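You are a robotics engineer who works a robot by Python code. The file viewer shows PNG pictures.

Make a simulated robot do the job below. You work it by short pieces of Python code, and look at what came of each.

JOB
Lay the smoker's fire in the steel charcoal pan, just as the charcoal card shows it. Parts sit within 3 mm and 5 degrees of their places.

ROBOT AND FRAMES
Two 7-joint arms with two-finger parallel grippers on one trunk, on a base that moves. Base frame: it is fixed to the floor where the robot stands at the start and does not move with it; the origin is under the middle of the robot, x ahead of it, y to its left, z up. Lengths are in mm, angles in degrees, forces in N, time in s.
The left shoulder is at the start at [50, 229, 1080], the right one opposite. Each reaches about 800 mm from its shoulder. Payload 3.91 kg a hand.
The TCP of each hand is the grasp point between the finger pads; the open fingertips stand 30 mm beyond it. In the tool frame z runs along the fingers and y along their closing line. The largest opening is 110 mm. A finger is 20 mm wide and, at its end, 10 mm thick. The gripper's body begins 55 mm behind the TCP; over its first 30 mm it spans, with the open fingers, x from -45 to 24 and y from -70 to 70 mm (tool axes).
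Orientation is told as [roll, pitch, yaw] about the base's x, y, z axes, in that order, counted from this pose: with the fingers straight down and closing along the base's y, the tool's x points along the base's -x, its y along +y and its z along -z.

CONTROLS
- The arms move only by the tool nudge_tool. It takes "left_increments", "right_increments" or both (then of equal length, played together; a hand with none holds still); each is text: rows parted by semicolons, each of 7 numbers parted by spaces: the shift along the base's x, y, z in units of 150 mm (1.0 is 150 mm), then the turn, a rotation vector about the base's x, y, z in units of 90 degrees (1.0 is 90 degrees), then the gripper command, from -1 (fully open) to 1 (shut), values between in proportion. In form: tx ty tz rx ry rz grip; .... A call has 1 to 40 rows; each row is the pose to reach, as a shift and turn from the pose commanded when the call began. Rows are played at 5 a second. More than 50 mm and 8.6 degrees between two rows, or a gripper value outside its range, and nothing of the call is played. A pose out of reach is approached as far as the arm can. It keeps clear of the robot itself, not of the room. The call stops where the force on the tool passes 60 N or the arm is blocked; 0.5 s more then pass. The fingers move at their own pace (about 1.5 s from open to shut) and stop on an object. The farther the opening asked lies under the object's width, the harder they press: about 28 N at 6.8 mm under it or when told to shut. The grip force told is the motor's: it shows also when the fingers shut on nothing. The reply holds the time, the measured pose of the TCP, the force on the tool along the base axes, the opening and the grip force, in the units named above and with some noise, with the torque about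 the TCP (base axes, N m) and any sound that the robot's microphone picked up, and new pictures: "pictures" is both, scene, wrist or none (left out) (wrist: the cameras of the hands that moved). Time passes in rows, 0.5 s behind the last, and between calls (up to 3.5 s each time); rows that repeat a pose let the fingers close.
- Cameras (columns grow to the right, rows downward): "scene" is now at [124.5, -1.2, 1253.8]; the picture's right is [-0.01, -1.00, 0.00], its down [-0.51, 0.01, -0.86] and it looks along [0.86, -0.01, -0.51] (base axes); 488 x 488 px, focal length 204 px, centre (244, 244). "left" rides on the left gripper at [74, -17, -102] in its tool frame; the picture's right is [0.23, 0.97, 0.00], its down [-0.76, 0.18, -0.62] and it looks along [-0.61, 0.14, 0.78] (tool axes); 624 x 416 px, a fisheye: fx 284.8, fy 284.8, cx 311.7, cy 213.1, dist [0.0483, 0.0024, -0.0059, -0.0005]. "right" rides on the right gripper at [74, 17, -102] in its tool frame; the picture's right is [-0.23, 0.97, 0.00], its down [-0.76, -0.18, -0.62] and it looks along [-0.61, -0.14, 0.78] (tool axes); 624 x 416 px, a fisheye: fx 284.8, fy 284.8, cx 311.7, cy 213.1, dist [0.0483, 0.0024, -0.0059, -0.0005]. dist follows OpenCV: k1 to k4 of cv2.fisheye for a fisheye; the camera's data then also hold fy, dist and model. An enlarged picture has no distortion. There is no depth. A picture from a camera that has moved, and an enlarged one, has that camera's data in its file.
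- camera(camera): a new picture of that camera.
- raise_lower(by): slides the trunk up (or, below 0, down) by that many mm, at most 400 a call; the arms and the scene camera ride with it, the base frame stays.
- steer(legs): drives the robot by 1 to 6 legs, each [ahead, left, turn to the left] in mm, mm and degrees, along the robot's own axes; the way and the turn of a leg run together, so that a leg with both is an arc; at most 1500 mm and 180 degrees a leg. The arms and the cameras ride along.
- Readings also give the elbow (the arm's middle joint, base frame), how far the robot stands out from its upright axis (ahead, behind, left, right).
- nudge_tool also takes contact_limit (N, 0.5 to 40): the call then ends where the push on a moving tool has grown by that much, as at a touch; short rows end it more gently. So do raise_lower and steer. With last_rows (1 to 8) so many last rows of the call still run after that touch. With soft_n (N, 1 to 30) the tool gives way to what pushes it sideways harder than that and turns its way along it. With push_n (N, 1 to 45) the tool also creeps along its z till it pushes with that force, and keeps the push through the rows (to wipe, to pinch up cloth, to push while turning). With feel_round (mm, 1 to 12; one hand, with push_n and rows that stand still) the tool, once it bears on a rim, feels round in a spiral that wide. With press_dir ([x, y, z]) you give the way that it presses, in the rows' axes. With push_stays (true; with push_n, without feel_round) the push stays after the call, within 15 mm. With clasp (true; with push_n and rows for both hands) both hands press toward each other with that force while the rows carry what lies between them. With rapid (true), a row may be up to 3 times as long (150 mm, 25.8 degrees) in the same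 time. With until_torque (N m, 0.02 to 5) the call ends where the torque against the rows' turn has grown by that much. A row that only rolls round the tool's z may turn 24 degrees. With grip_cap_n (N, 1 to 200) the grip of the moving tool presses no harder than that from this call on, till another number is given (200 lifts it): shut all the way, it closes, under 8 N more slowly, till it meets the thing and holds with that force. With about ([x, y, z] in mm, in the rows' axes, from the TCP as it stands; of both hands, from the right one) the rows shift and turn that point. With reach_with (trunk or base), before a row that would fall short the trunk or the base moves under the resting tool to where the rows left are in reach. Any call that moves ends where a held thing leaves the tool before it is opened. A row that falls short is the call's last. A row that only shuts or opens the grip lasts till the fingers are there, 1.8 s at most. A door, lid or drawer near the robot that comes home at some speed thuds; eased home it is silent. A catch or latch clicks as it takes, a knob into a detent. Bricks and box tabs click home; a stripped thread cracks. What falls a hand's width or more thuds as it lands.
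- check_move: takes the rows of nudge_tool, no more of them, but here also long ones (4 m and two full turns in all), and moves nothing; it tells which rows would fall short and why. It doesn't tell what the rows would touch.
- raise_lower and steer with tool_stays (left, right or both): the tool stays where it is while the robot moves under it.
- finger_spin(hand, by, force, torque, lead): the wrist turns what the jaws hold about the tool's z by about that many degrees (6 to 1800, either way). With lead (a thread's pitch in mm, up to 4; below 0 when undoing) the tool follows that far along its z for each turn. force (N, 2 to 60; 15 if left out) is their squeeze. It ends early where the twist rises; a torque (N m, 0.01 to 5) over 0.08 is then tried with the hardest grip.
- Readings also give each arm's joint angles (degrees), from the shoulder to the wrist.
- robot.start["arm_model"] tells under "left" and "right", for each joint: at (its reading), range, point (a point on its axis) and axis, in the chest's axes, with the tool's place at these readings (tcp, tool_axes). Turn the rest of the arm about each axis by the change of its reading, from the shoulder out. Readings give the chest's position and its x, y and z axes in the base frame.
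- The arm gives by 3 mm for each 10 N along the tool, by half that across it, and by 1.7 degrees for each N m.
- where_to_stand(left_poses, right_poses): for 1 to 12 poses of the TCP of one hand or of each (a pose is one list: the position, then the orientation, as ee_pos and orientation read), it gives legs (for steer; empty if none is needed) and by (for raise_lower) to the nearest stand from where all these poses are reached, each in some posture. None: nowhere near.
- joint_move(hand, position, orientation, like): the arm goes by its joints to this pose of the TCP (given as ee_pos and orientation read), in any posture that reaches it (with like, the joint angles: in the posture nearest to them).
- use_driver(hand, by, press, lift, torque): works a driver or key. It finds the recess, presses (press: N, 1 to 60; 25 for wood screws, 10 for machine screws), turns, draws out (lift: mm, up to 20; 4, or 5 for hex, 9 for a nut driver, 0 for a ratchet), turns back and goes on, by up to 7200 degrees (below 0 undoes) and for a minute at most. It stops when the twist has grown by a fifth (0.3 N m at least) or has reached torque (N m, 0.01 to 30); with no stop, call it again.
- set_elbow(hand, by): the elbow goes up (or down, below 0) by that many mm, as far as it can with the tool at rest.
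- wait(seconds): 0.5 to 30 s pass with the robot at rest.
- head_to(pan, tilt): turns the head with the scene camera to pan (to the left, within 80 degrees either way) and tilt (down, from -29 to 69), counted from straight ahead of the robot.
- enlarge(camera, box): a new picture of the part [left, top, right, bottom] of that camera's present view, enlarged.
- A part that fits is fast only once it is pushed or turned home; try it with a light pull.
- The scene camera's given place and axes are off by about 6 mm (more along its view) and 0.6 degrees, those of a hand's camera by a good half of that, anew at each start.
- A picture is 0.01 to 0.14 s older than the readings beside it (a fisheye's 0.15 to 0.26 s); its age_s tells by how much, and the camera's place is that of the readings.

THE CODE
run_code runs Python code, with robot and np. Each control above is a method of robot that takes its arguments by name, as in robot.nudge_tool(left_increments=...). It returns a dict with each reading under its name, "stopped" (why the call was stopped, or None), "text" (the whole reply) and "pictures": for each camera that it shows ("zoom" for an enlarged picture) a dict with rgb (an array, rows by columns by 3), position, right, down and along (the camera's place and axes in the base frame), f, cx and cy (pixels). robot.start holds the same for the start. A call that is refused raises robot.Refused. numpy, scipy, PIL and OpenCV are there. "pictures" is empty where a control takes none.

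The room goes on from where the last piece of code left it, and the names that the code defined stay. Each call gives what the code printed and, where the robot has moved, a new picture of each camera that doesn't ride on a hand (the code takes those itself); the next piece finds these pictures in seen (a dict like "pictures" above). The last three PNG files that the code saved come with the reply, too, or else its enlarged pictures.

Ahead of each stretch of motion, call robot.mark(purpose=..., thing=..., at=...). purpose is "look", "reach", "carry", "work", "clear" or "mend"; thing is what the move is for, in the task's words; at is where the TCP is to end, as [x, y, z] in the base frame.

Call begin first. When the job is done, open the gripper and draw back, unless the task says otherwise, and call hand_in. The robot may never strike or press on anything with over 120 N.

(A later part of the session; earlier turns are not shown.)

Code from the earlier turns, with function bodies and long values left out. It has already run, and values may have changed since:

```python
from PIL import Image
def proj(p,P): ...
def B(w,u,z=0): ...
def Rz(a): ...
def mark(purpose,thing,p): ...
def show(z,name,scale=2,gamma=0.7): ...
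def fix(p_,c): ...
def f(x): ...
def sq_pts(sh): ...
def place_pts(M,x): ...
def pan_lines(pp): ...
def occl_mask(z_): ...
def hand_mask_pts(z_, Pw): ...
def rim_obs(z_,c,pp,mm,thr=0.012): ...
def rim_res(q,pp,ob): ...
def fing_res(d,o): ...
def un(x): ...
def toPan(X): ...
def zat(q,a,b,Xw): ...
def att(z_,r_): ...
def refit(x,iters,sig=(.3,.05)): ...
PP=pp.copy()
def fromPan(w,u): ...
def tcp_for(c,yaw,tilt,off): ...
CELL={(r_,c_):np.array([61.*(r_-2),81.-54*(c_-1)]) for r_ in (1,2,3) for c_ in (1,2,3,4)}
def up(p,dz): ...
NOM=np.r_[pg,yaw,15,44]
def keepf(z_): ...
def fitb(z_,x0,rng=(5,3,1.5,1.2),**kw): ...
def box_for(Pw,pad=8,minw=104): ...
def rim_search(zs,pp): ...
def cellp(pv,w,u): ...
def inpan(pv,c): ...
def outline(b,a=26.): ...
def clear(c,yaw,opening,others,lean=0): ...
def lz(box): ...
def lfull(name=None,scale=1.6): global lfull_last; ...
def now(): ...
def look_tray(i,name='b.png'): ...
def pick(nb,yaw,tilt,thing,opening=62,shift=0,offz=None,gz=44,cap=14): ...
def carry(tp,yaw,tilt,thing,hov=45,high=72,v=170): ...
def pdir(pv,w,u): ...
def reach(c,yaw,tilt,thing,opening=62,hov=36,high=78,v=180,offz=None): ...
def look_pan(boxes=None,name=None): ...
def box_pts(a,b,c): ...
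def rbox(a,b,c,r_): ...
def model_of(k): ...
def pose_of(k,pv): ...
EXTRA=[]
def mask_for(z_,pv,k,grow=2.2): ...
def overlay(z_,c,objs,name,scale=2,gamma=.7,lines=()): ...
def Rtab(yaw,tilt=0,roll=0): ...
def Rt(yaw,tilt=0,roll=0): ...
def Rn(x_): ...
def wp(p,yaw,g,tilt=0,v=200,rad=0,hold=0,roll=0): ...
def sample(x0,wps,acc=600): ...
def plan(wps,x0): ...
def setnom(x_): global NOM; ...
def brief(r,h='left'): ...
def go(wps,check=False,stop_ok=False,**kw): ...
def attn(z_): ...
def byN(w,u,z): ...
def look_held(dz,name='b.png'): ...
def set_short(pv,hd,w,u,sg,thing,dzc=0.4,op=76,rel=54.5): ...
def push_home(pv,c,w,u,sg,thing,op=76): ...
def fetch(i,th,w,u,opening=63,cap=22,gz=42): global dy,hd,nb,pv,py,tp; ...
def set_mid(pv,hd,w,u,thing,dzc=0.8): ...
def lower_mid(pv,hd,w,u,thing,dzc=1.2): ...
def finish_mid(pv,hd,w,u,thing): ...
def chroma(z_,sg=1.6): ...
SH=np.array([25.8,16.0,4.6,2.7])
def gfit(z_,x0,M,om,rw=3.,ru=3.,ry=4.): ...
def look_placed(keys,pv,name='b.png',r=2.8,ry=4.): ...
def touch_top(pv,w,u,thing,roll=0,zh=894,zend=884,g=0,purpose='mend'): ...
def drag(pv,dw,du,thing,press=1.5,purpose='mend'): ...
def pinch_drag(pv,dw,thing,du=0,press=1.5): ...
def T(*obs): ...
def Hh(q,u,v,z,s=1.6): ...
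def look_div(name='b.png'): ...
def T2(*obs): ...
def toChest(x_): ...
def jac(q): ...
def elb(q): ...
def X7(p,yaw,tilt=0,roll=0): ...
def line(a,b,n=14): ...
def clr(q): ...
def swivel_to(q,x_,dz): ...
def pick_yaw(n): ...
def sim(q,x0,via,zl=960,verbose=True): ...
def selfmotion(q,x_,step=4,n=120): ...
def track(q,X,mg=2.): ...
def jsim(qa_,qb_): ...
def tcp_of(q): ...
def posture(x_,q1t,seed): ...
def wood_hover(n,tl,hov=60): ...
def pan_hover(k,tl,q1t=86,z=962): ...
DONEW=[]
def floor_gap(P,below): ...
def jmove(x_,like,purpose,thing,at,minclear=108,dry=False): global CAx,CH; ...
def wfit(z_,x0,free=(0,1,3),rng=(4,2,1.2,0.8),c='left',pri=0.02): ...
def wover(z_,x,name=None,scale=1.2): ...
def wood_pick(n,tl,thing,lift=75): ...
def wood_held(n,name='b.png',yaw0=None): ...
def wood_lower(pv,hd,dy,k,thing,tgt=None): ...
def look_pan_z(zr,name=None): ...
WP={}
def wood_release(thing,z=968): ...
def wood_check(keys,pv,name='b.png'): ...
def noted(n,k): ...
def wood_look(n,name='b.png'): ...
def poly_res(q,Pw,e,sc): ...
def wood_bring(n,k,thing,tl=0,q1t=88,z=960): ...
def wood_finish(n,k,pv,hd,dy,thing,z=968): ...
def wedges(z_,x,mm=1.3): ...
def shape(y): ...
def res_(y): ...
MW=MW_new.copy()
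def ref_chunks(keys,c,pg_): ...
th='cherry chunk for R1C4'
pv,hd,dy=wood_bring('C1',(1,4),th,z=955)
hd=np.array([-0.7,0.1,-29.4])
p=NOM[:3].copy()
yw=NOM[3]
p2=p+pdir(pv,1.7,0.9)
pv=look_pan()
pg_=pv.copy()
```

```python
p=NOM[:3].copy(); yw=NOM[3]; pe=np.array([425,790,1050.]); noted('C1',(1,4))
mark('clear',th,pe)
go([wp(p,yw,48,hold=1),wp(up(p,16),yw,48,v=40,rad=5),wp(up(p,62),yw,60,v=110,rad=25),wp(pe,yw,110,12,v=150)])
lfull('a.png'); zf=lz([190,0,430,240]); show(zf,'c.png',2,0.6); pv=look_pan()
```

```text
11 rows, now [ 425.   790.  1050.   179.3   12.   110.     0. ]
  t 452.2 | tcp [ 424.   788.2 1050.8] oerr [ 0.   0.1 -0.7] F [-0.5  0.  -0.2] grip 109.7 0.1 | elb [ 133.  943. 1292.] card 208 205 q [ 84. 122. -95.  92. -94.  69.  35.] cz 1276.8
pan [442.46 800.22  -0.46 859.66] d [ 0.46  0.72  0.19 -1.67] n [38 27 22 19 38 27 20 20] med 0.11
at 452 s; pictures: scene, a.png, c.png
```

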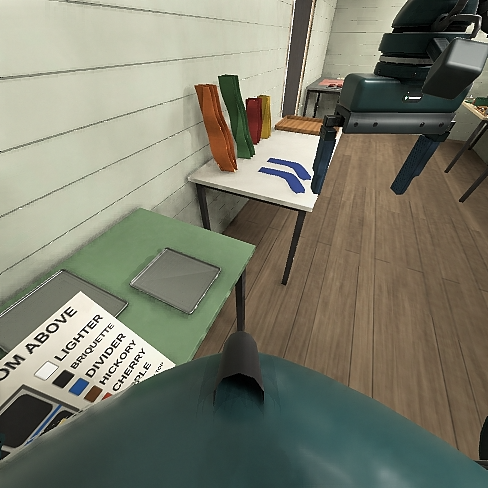

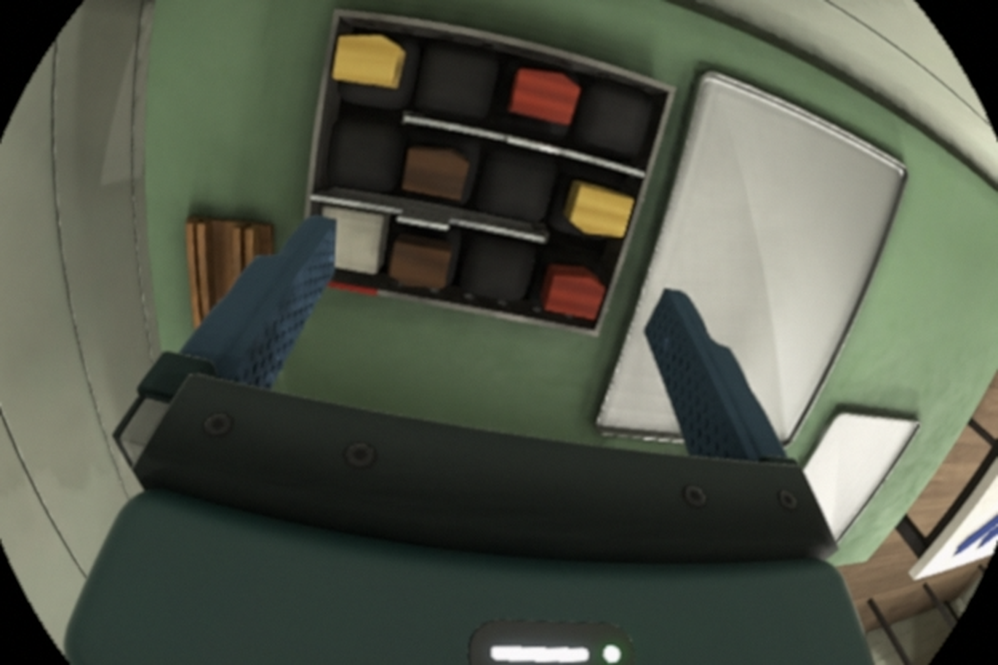

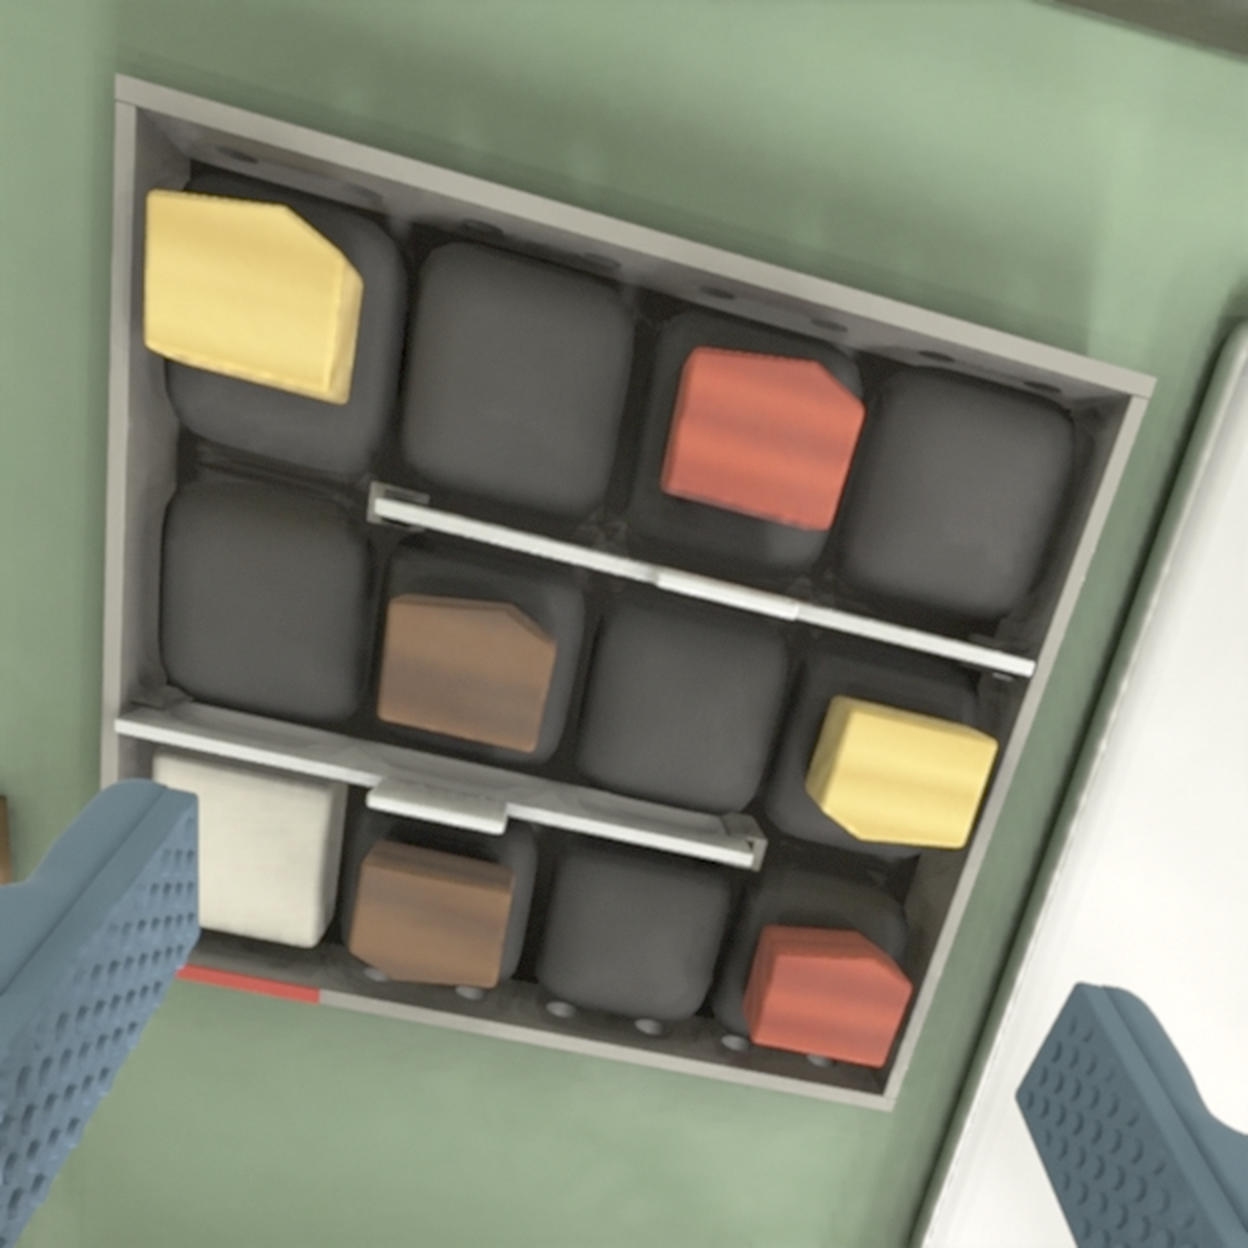

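```python
wood_check(DONEW,pv,'c.png')
EXTRA.clear()
for k in DONEW: EXTRA.append(MW@Rz(WP[k][2]).T+np.r_[WP[k][:2],867.8])
for w,u0,u1 in ((30.5,-108.5,52.5),(-30.5,-52.5,108.5)):
    EXTRA.append(np.array([[w+a,u,z] for a in(-1.5,1.5) for u in(u0,u1) for z in(842,865)])); uc=(u0+u1)/2
    EXTRA.append(np.array([[w+a,uc+u,z] for a in(-1.5,1.5) for u in(-16,16) for z in(865,886)]))
o1=look_placed([(3,1),(3,2),(3,3),(3,4)],pv,name='a.png',r=2.5)
o2=look_placed([(2,1),(2,2),(2,3),(2,4)],pv,name='b.png',r=2.5)
o3=look_placed([(1,1),(1,2),(1,3),(1,4)],pv,name=None,r=2.5)
qz=fix(zf,'left'); zt=864.7+pv[5]-PP[5]
for n,a in (('far L',(377,508)),('far R',(1033,667)),('near L',(118,726)),('near R',(752,858))): print(n,inpan(pv,Hh(qz,*a,zt,2)))
for n,a in (('far tab',(659,578)),('far tab',(797,610)),('near tab',(369,800)),('near tab',(503,824))): print(n,inpan(pv,Hh(qz,*a,zt+21,2)))
```

```text
(3, 1) err [1.4 1.2] yaw -0.4 (110, 0.22) z free [1.1 0.4] 3.3
(3, 3) err [ 0.8 -1. ] yaw -1.0 (97, 0.16) z free [ 1.6 -2.2] -5.5
(2, 2) err [0.4 0.1] yaw -0.2 (108, 0.17) z free [ 0.7 -0.1] 2.6
(1, 2) err [-0.4 -0.6] yaw -0.6 (110, 0.14) z free [ 0.3 -0.6] 1.9
(2, 4) err [-0.5 -0.5] yaw -0.2 (110, 0.19) z free [-0.1  0.4] 3.0
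(1, 4) err [ 0.1 -0.2] yaw -0.2 (110, 0.1) z free [0.6 0.3] 1.6
(3, 1) at [60.26 82.17  0.  ] err [-0.74  1.17] 97 0.319
(3, 2) at [60.81 28.24  0.  ] err [-0.19  1.24] 119 0.28
(3, 3) at [ 61.39 -28.08  -1.  ] err [ 0.39 -1.08] 99 0.22
(3, 4) at [ 62.82 -81.04   1.12] err [ 1.82 -0.04] 98 0.288
(2, 1) at [-0.14 80.89  0.82] err [-0.14 -0.11] 119 0.286
(2, 2) at [ 0.05 27.81  0.  ] err [0.05 0.81] 117 0.274
(2, 3) at [  1.9  -26.82   0.5 ] err [1.9  0.18] 97 0.212
(2, 4) at [  2.37 -79.41   1.5 ] err [2.37 1.59] 39 0.192
(1, 1) at [-60.69  81.5   -0.26] err [0.31 0.5 ] 52 0.573
(1, 2) at [-63.63  28.     1.5 ] err [-2.63  1.  ] 57 0.355
(1, 3) at [-60.82 -27.82   1.5 ] err [ 0.18 -0.82] 87 0.289
(1, 4) at [-60.54 -81.12   1.5 ] err [ 0.46 -0.12] 55 0.248
far L [29.65 53.19]
far R [  30.8  -107.25]
near L [-31.06 108.34]
near R [-29.49 -51.95]
far tab [ 30.14 -11.35]
far tab [ 30.64 -42.8 ]
near tab [-30.85  44.26]
near tab [-29.71  12.67]
at 452 s; pictures: c.png, a.png, b.png
```

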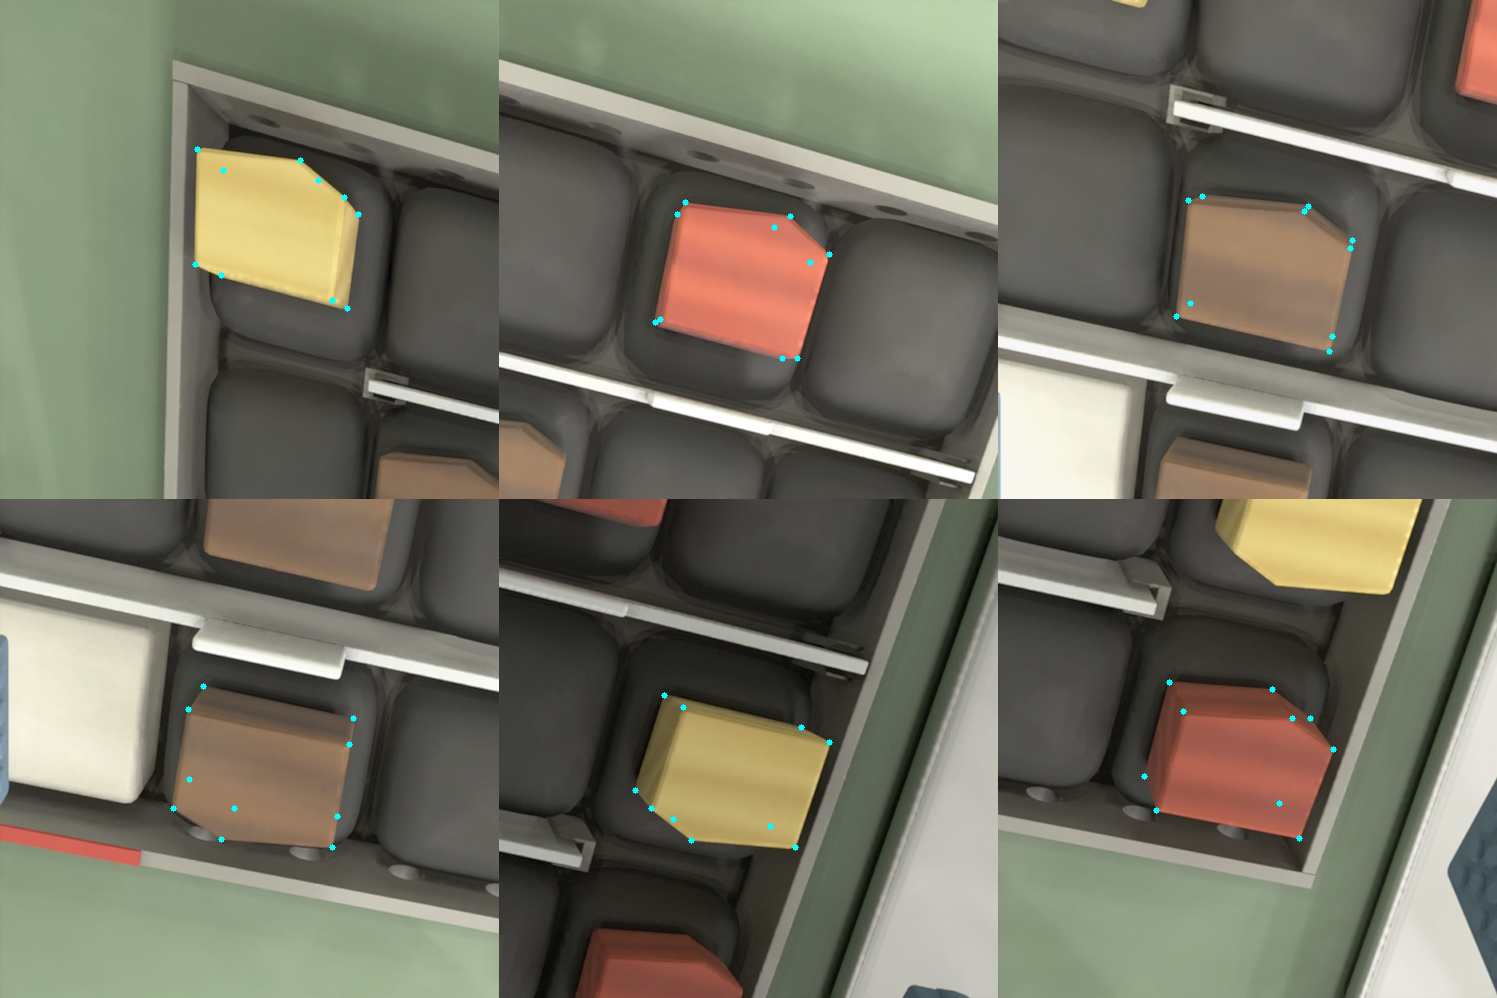

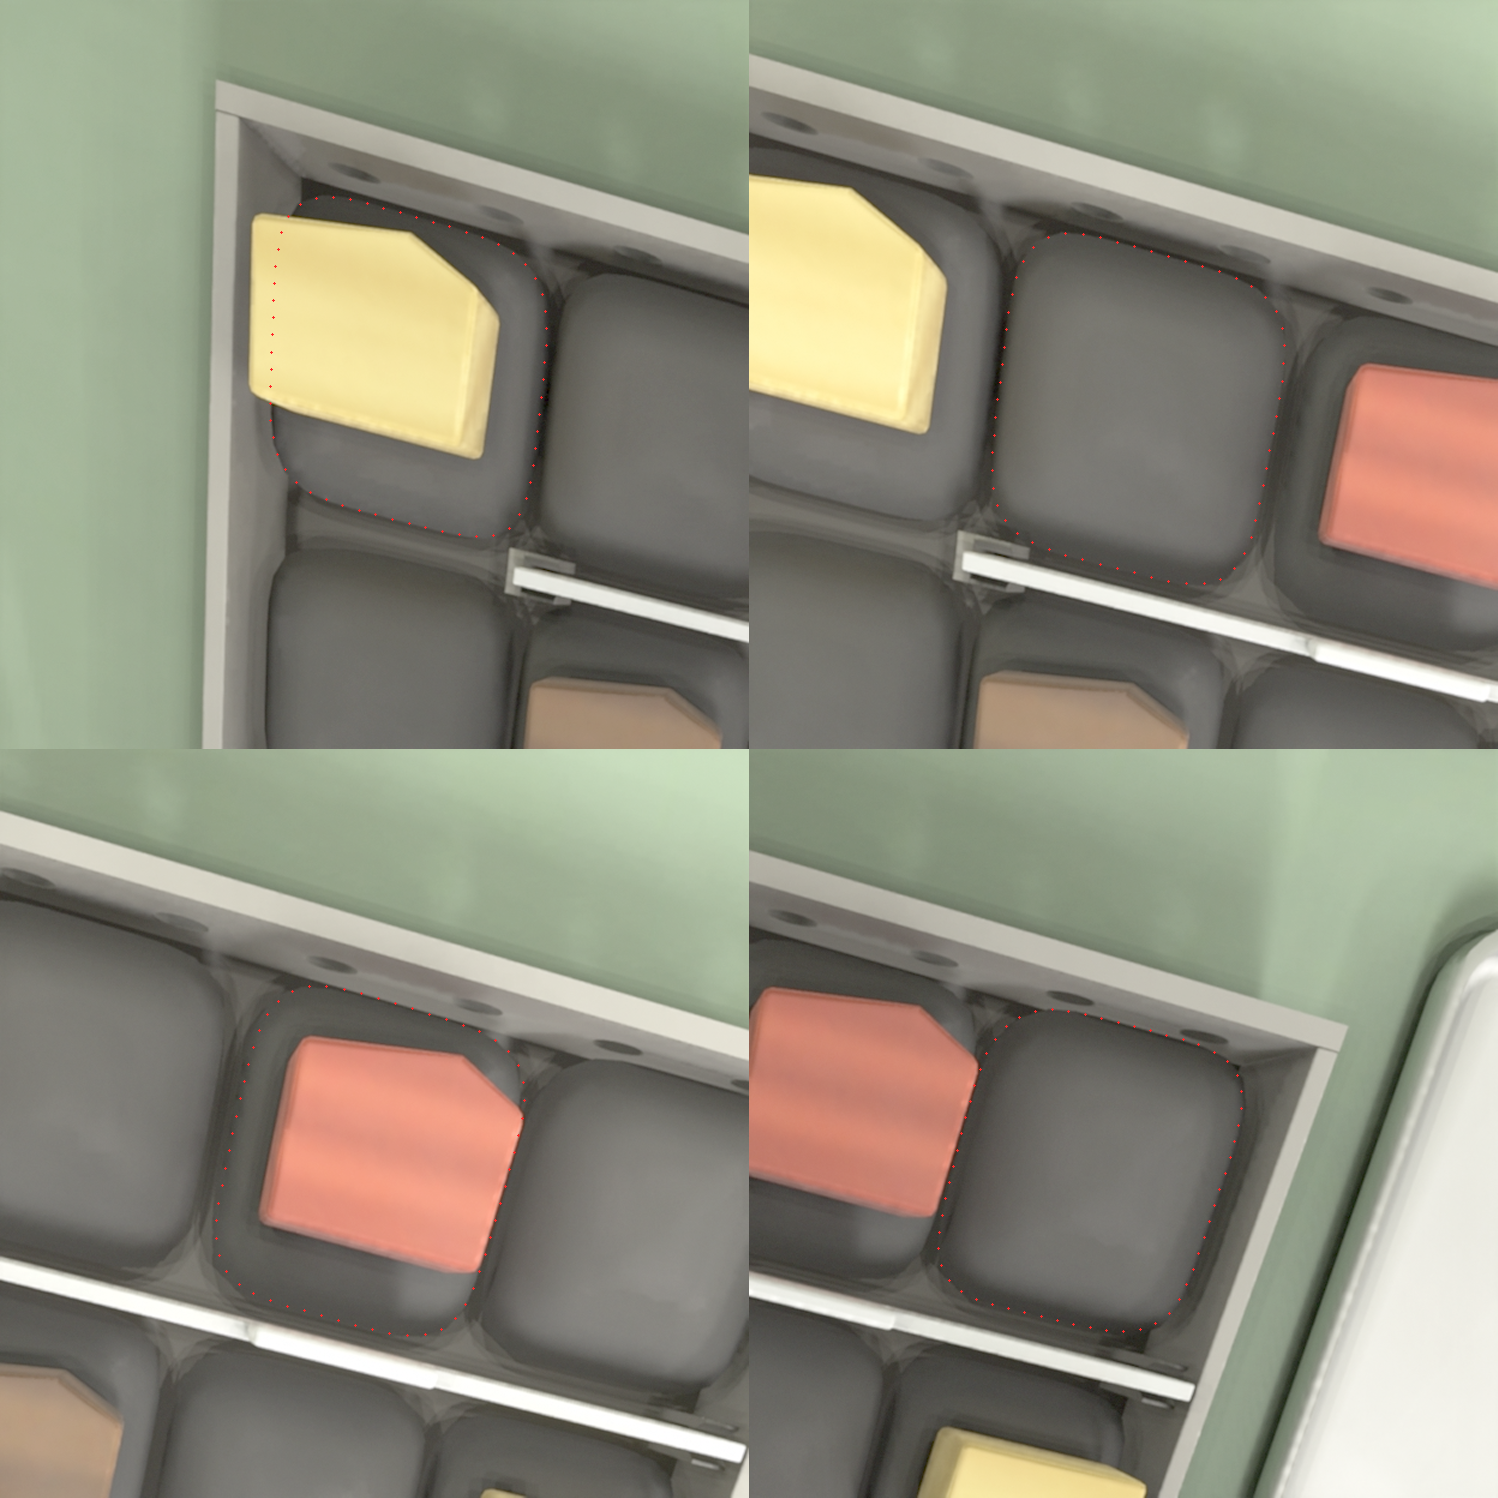

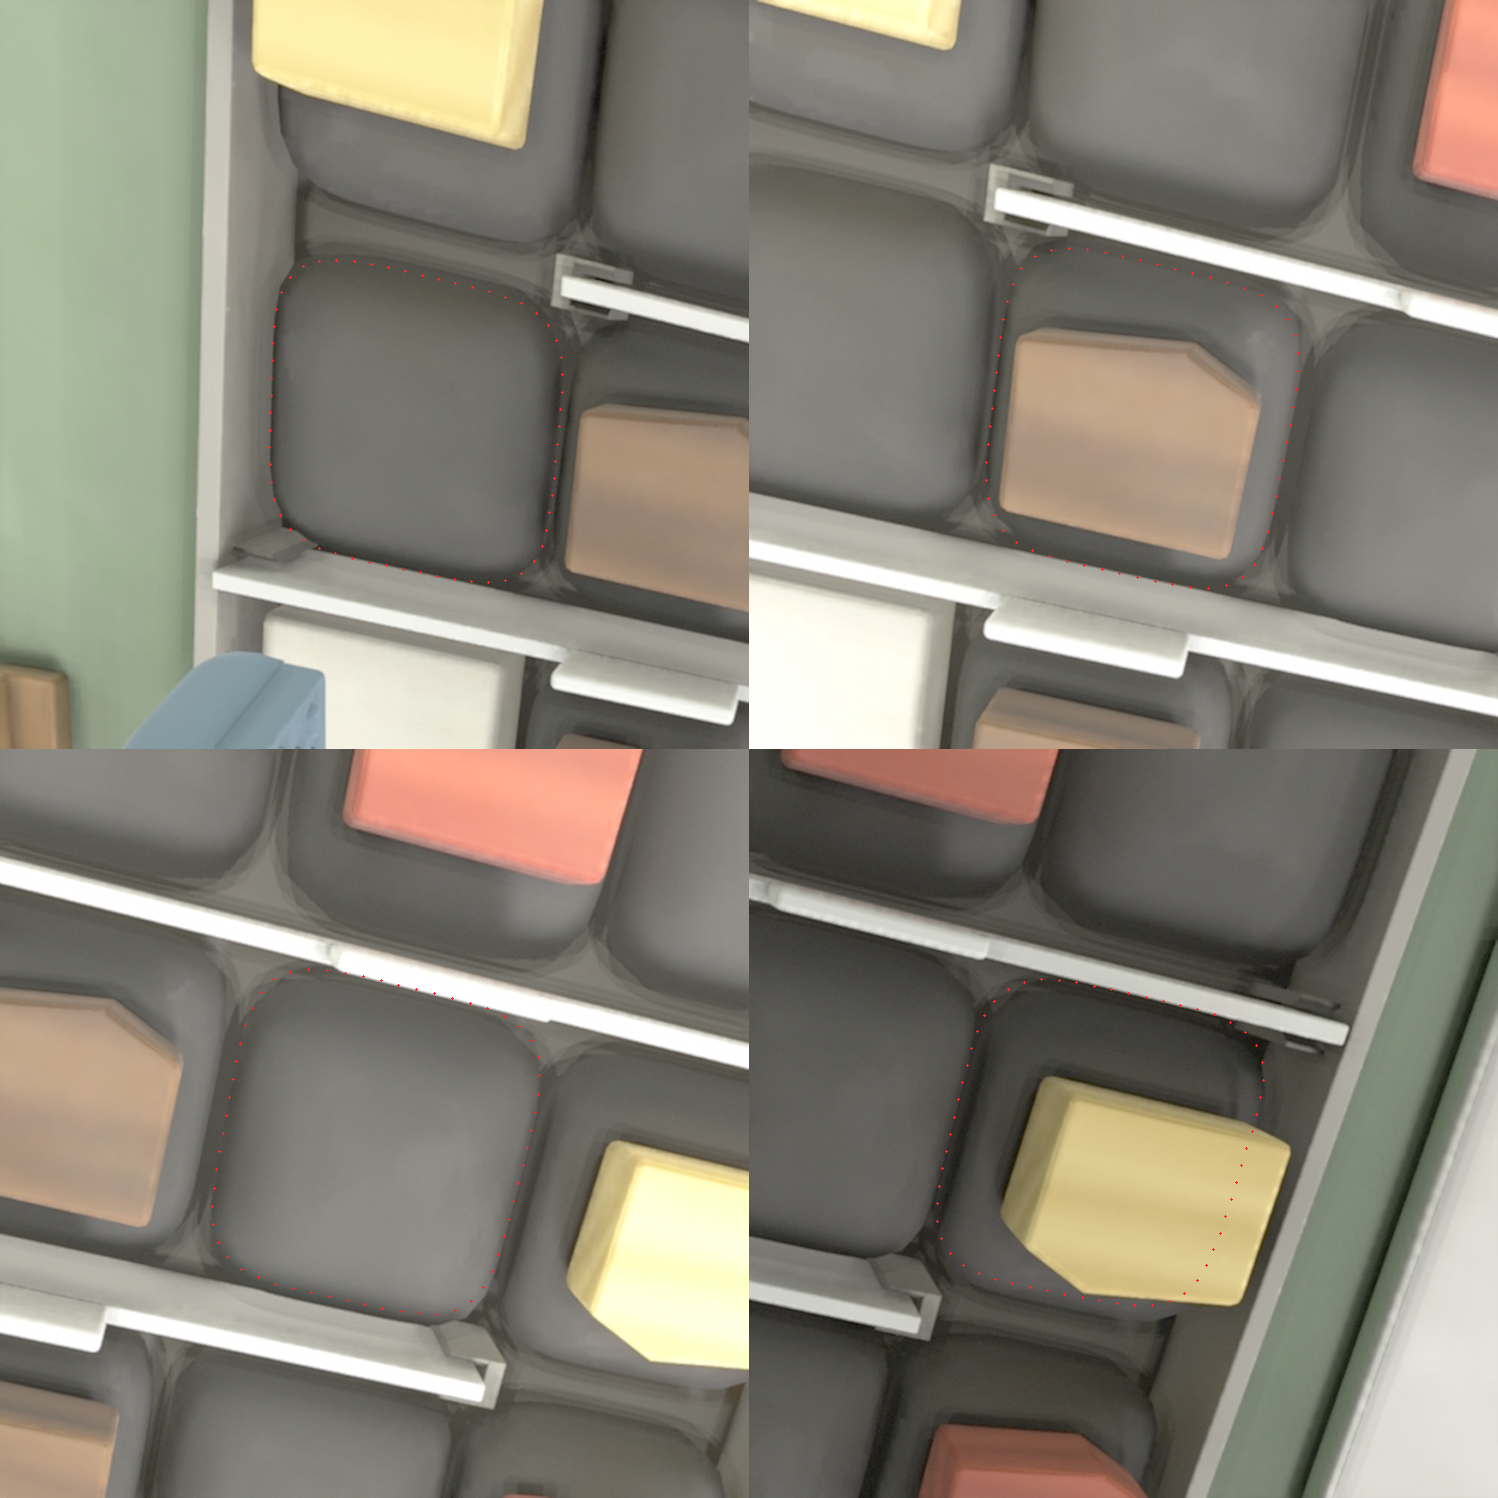

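```python
k=(1,2); x0=pose_of(k,pv); z_=lz(box_for(place_pts(sq_pts(SH),x0),12)); q=fix(z_,'left'); ims=[]
def crop(im,c,s): a,b=(c*s).astype(int); return im[max(0,b-370):b+370,max(0,a-370):a+370]
for w in (-61,-63.6):
    x=np.r_[cellp(pv,w,27.3),x0[2:]]; im=overlay(z_,'left',[place_pts(sq_pts(SH),x)],None,2,.45); ims.append(crop(im,proj(q,B(*x0[:3]))[0],2))
Image.fromarray(np.hstack(ims)).save('a.png')
```

```text
at 452 s; pictures: a.png
```

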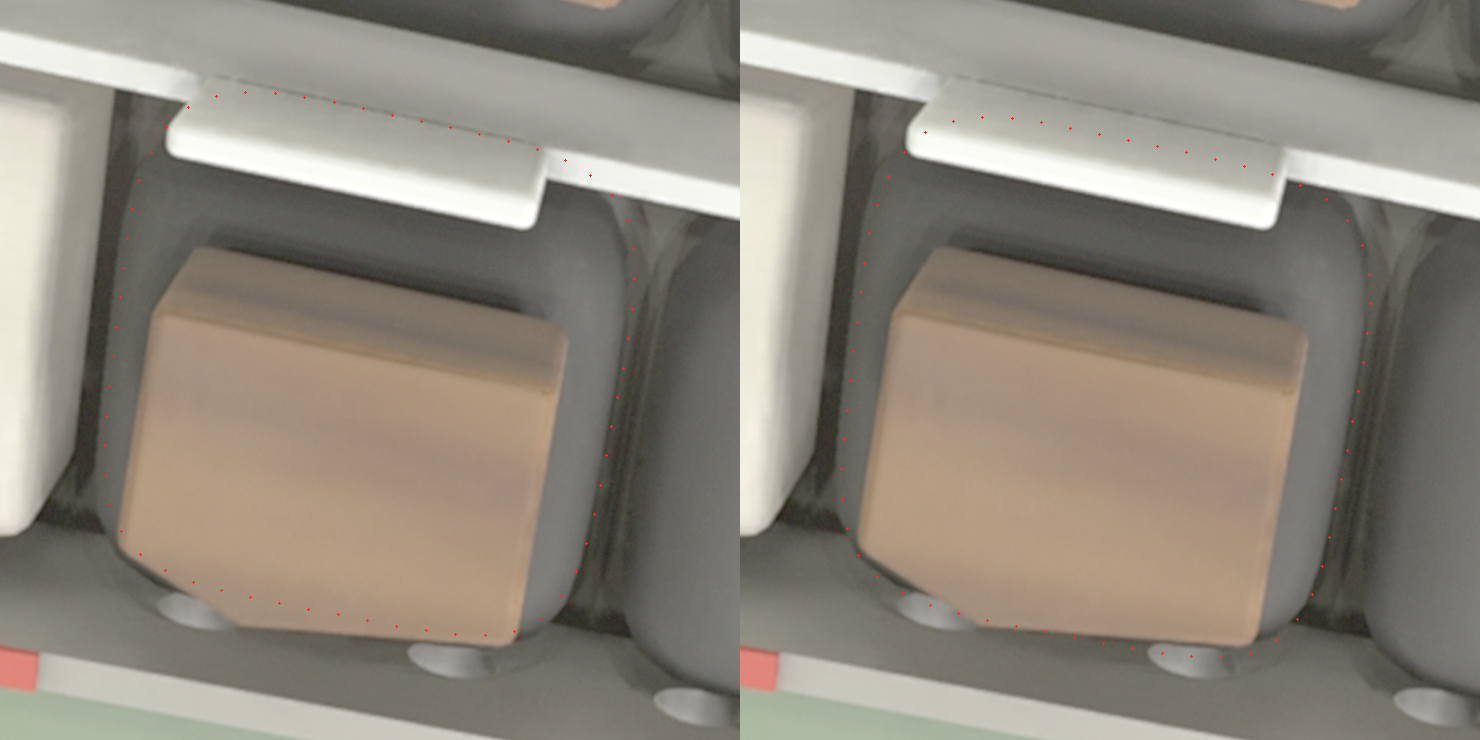

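Request:
hand_in()

```text
Handed in.
```

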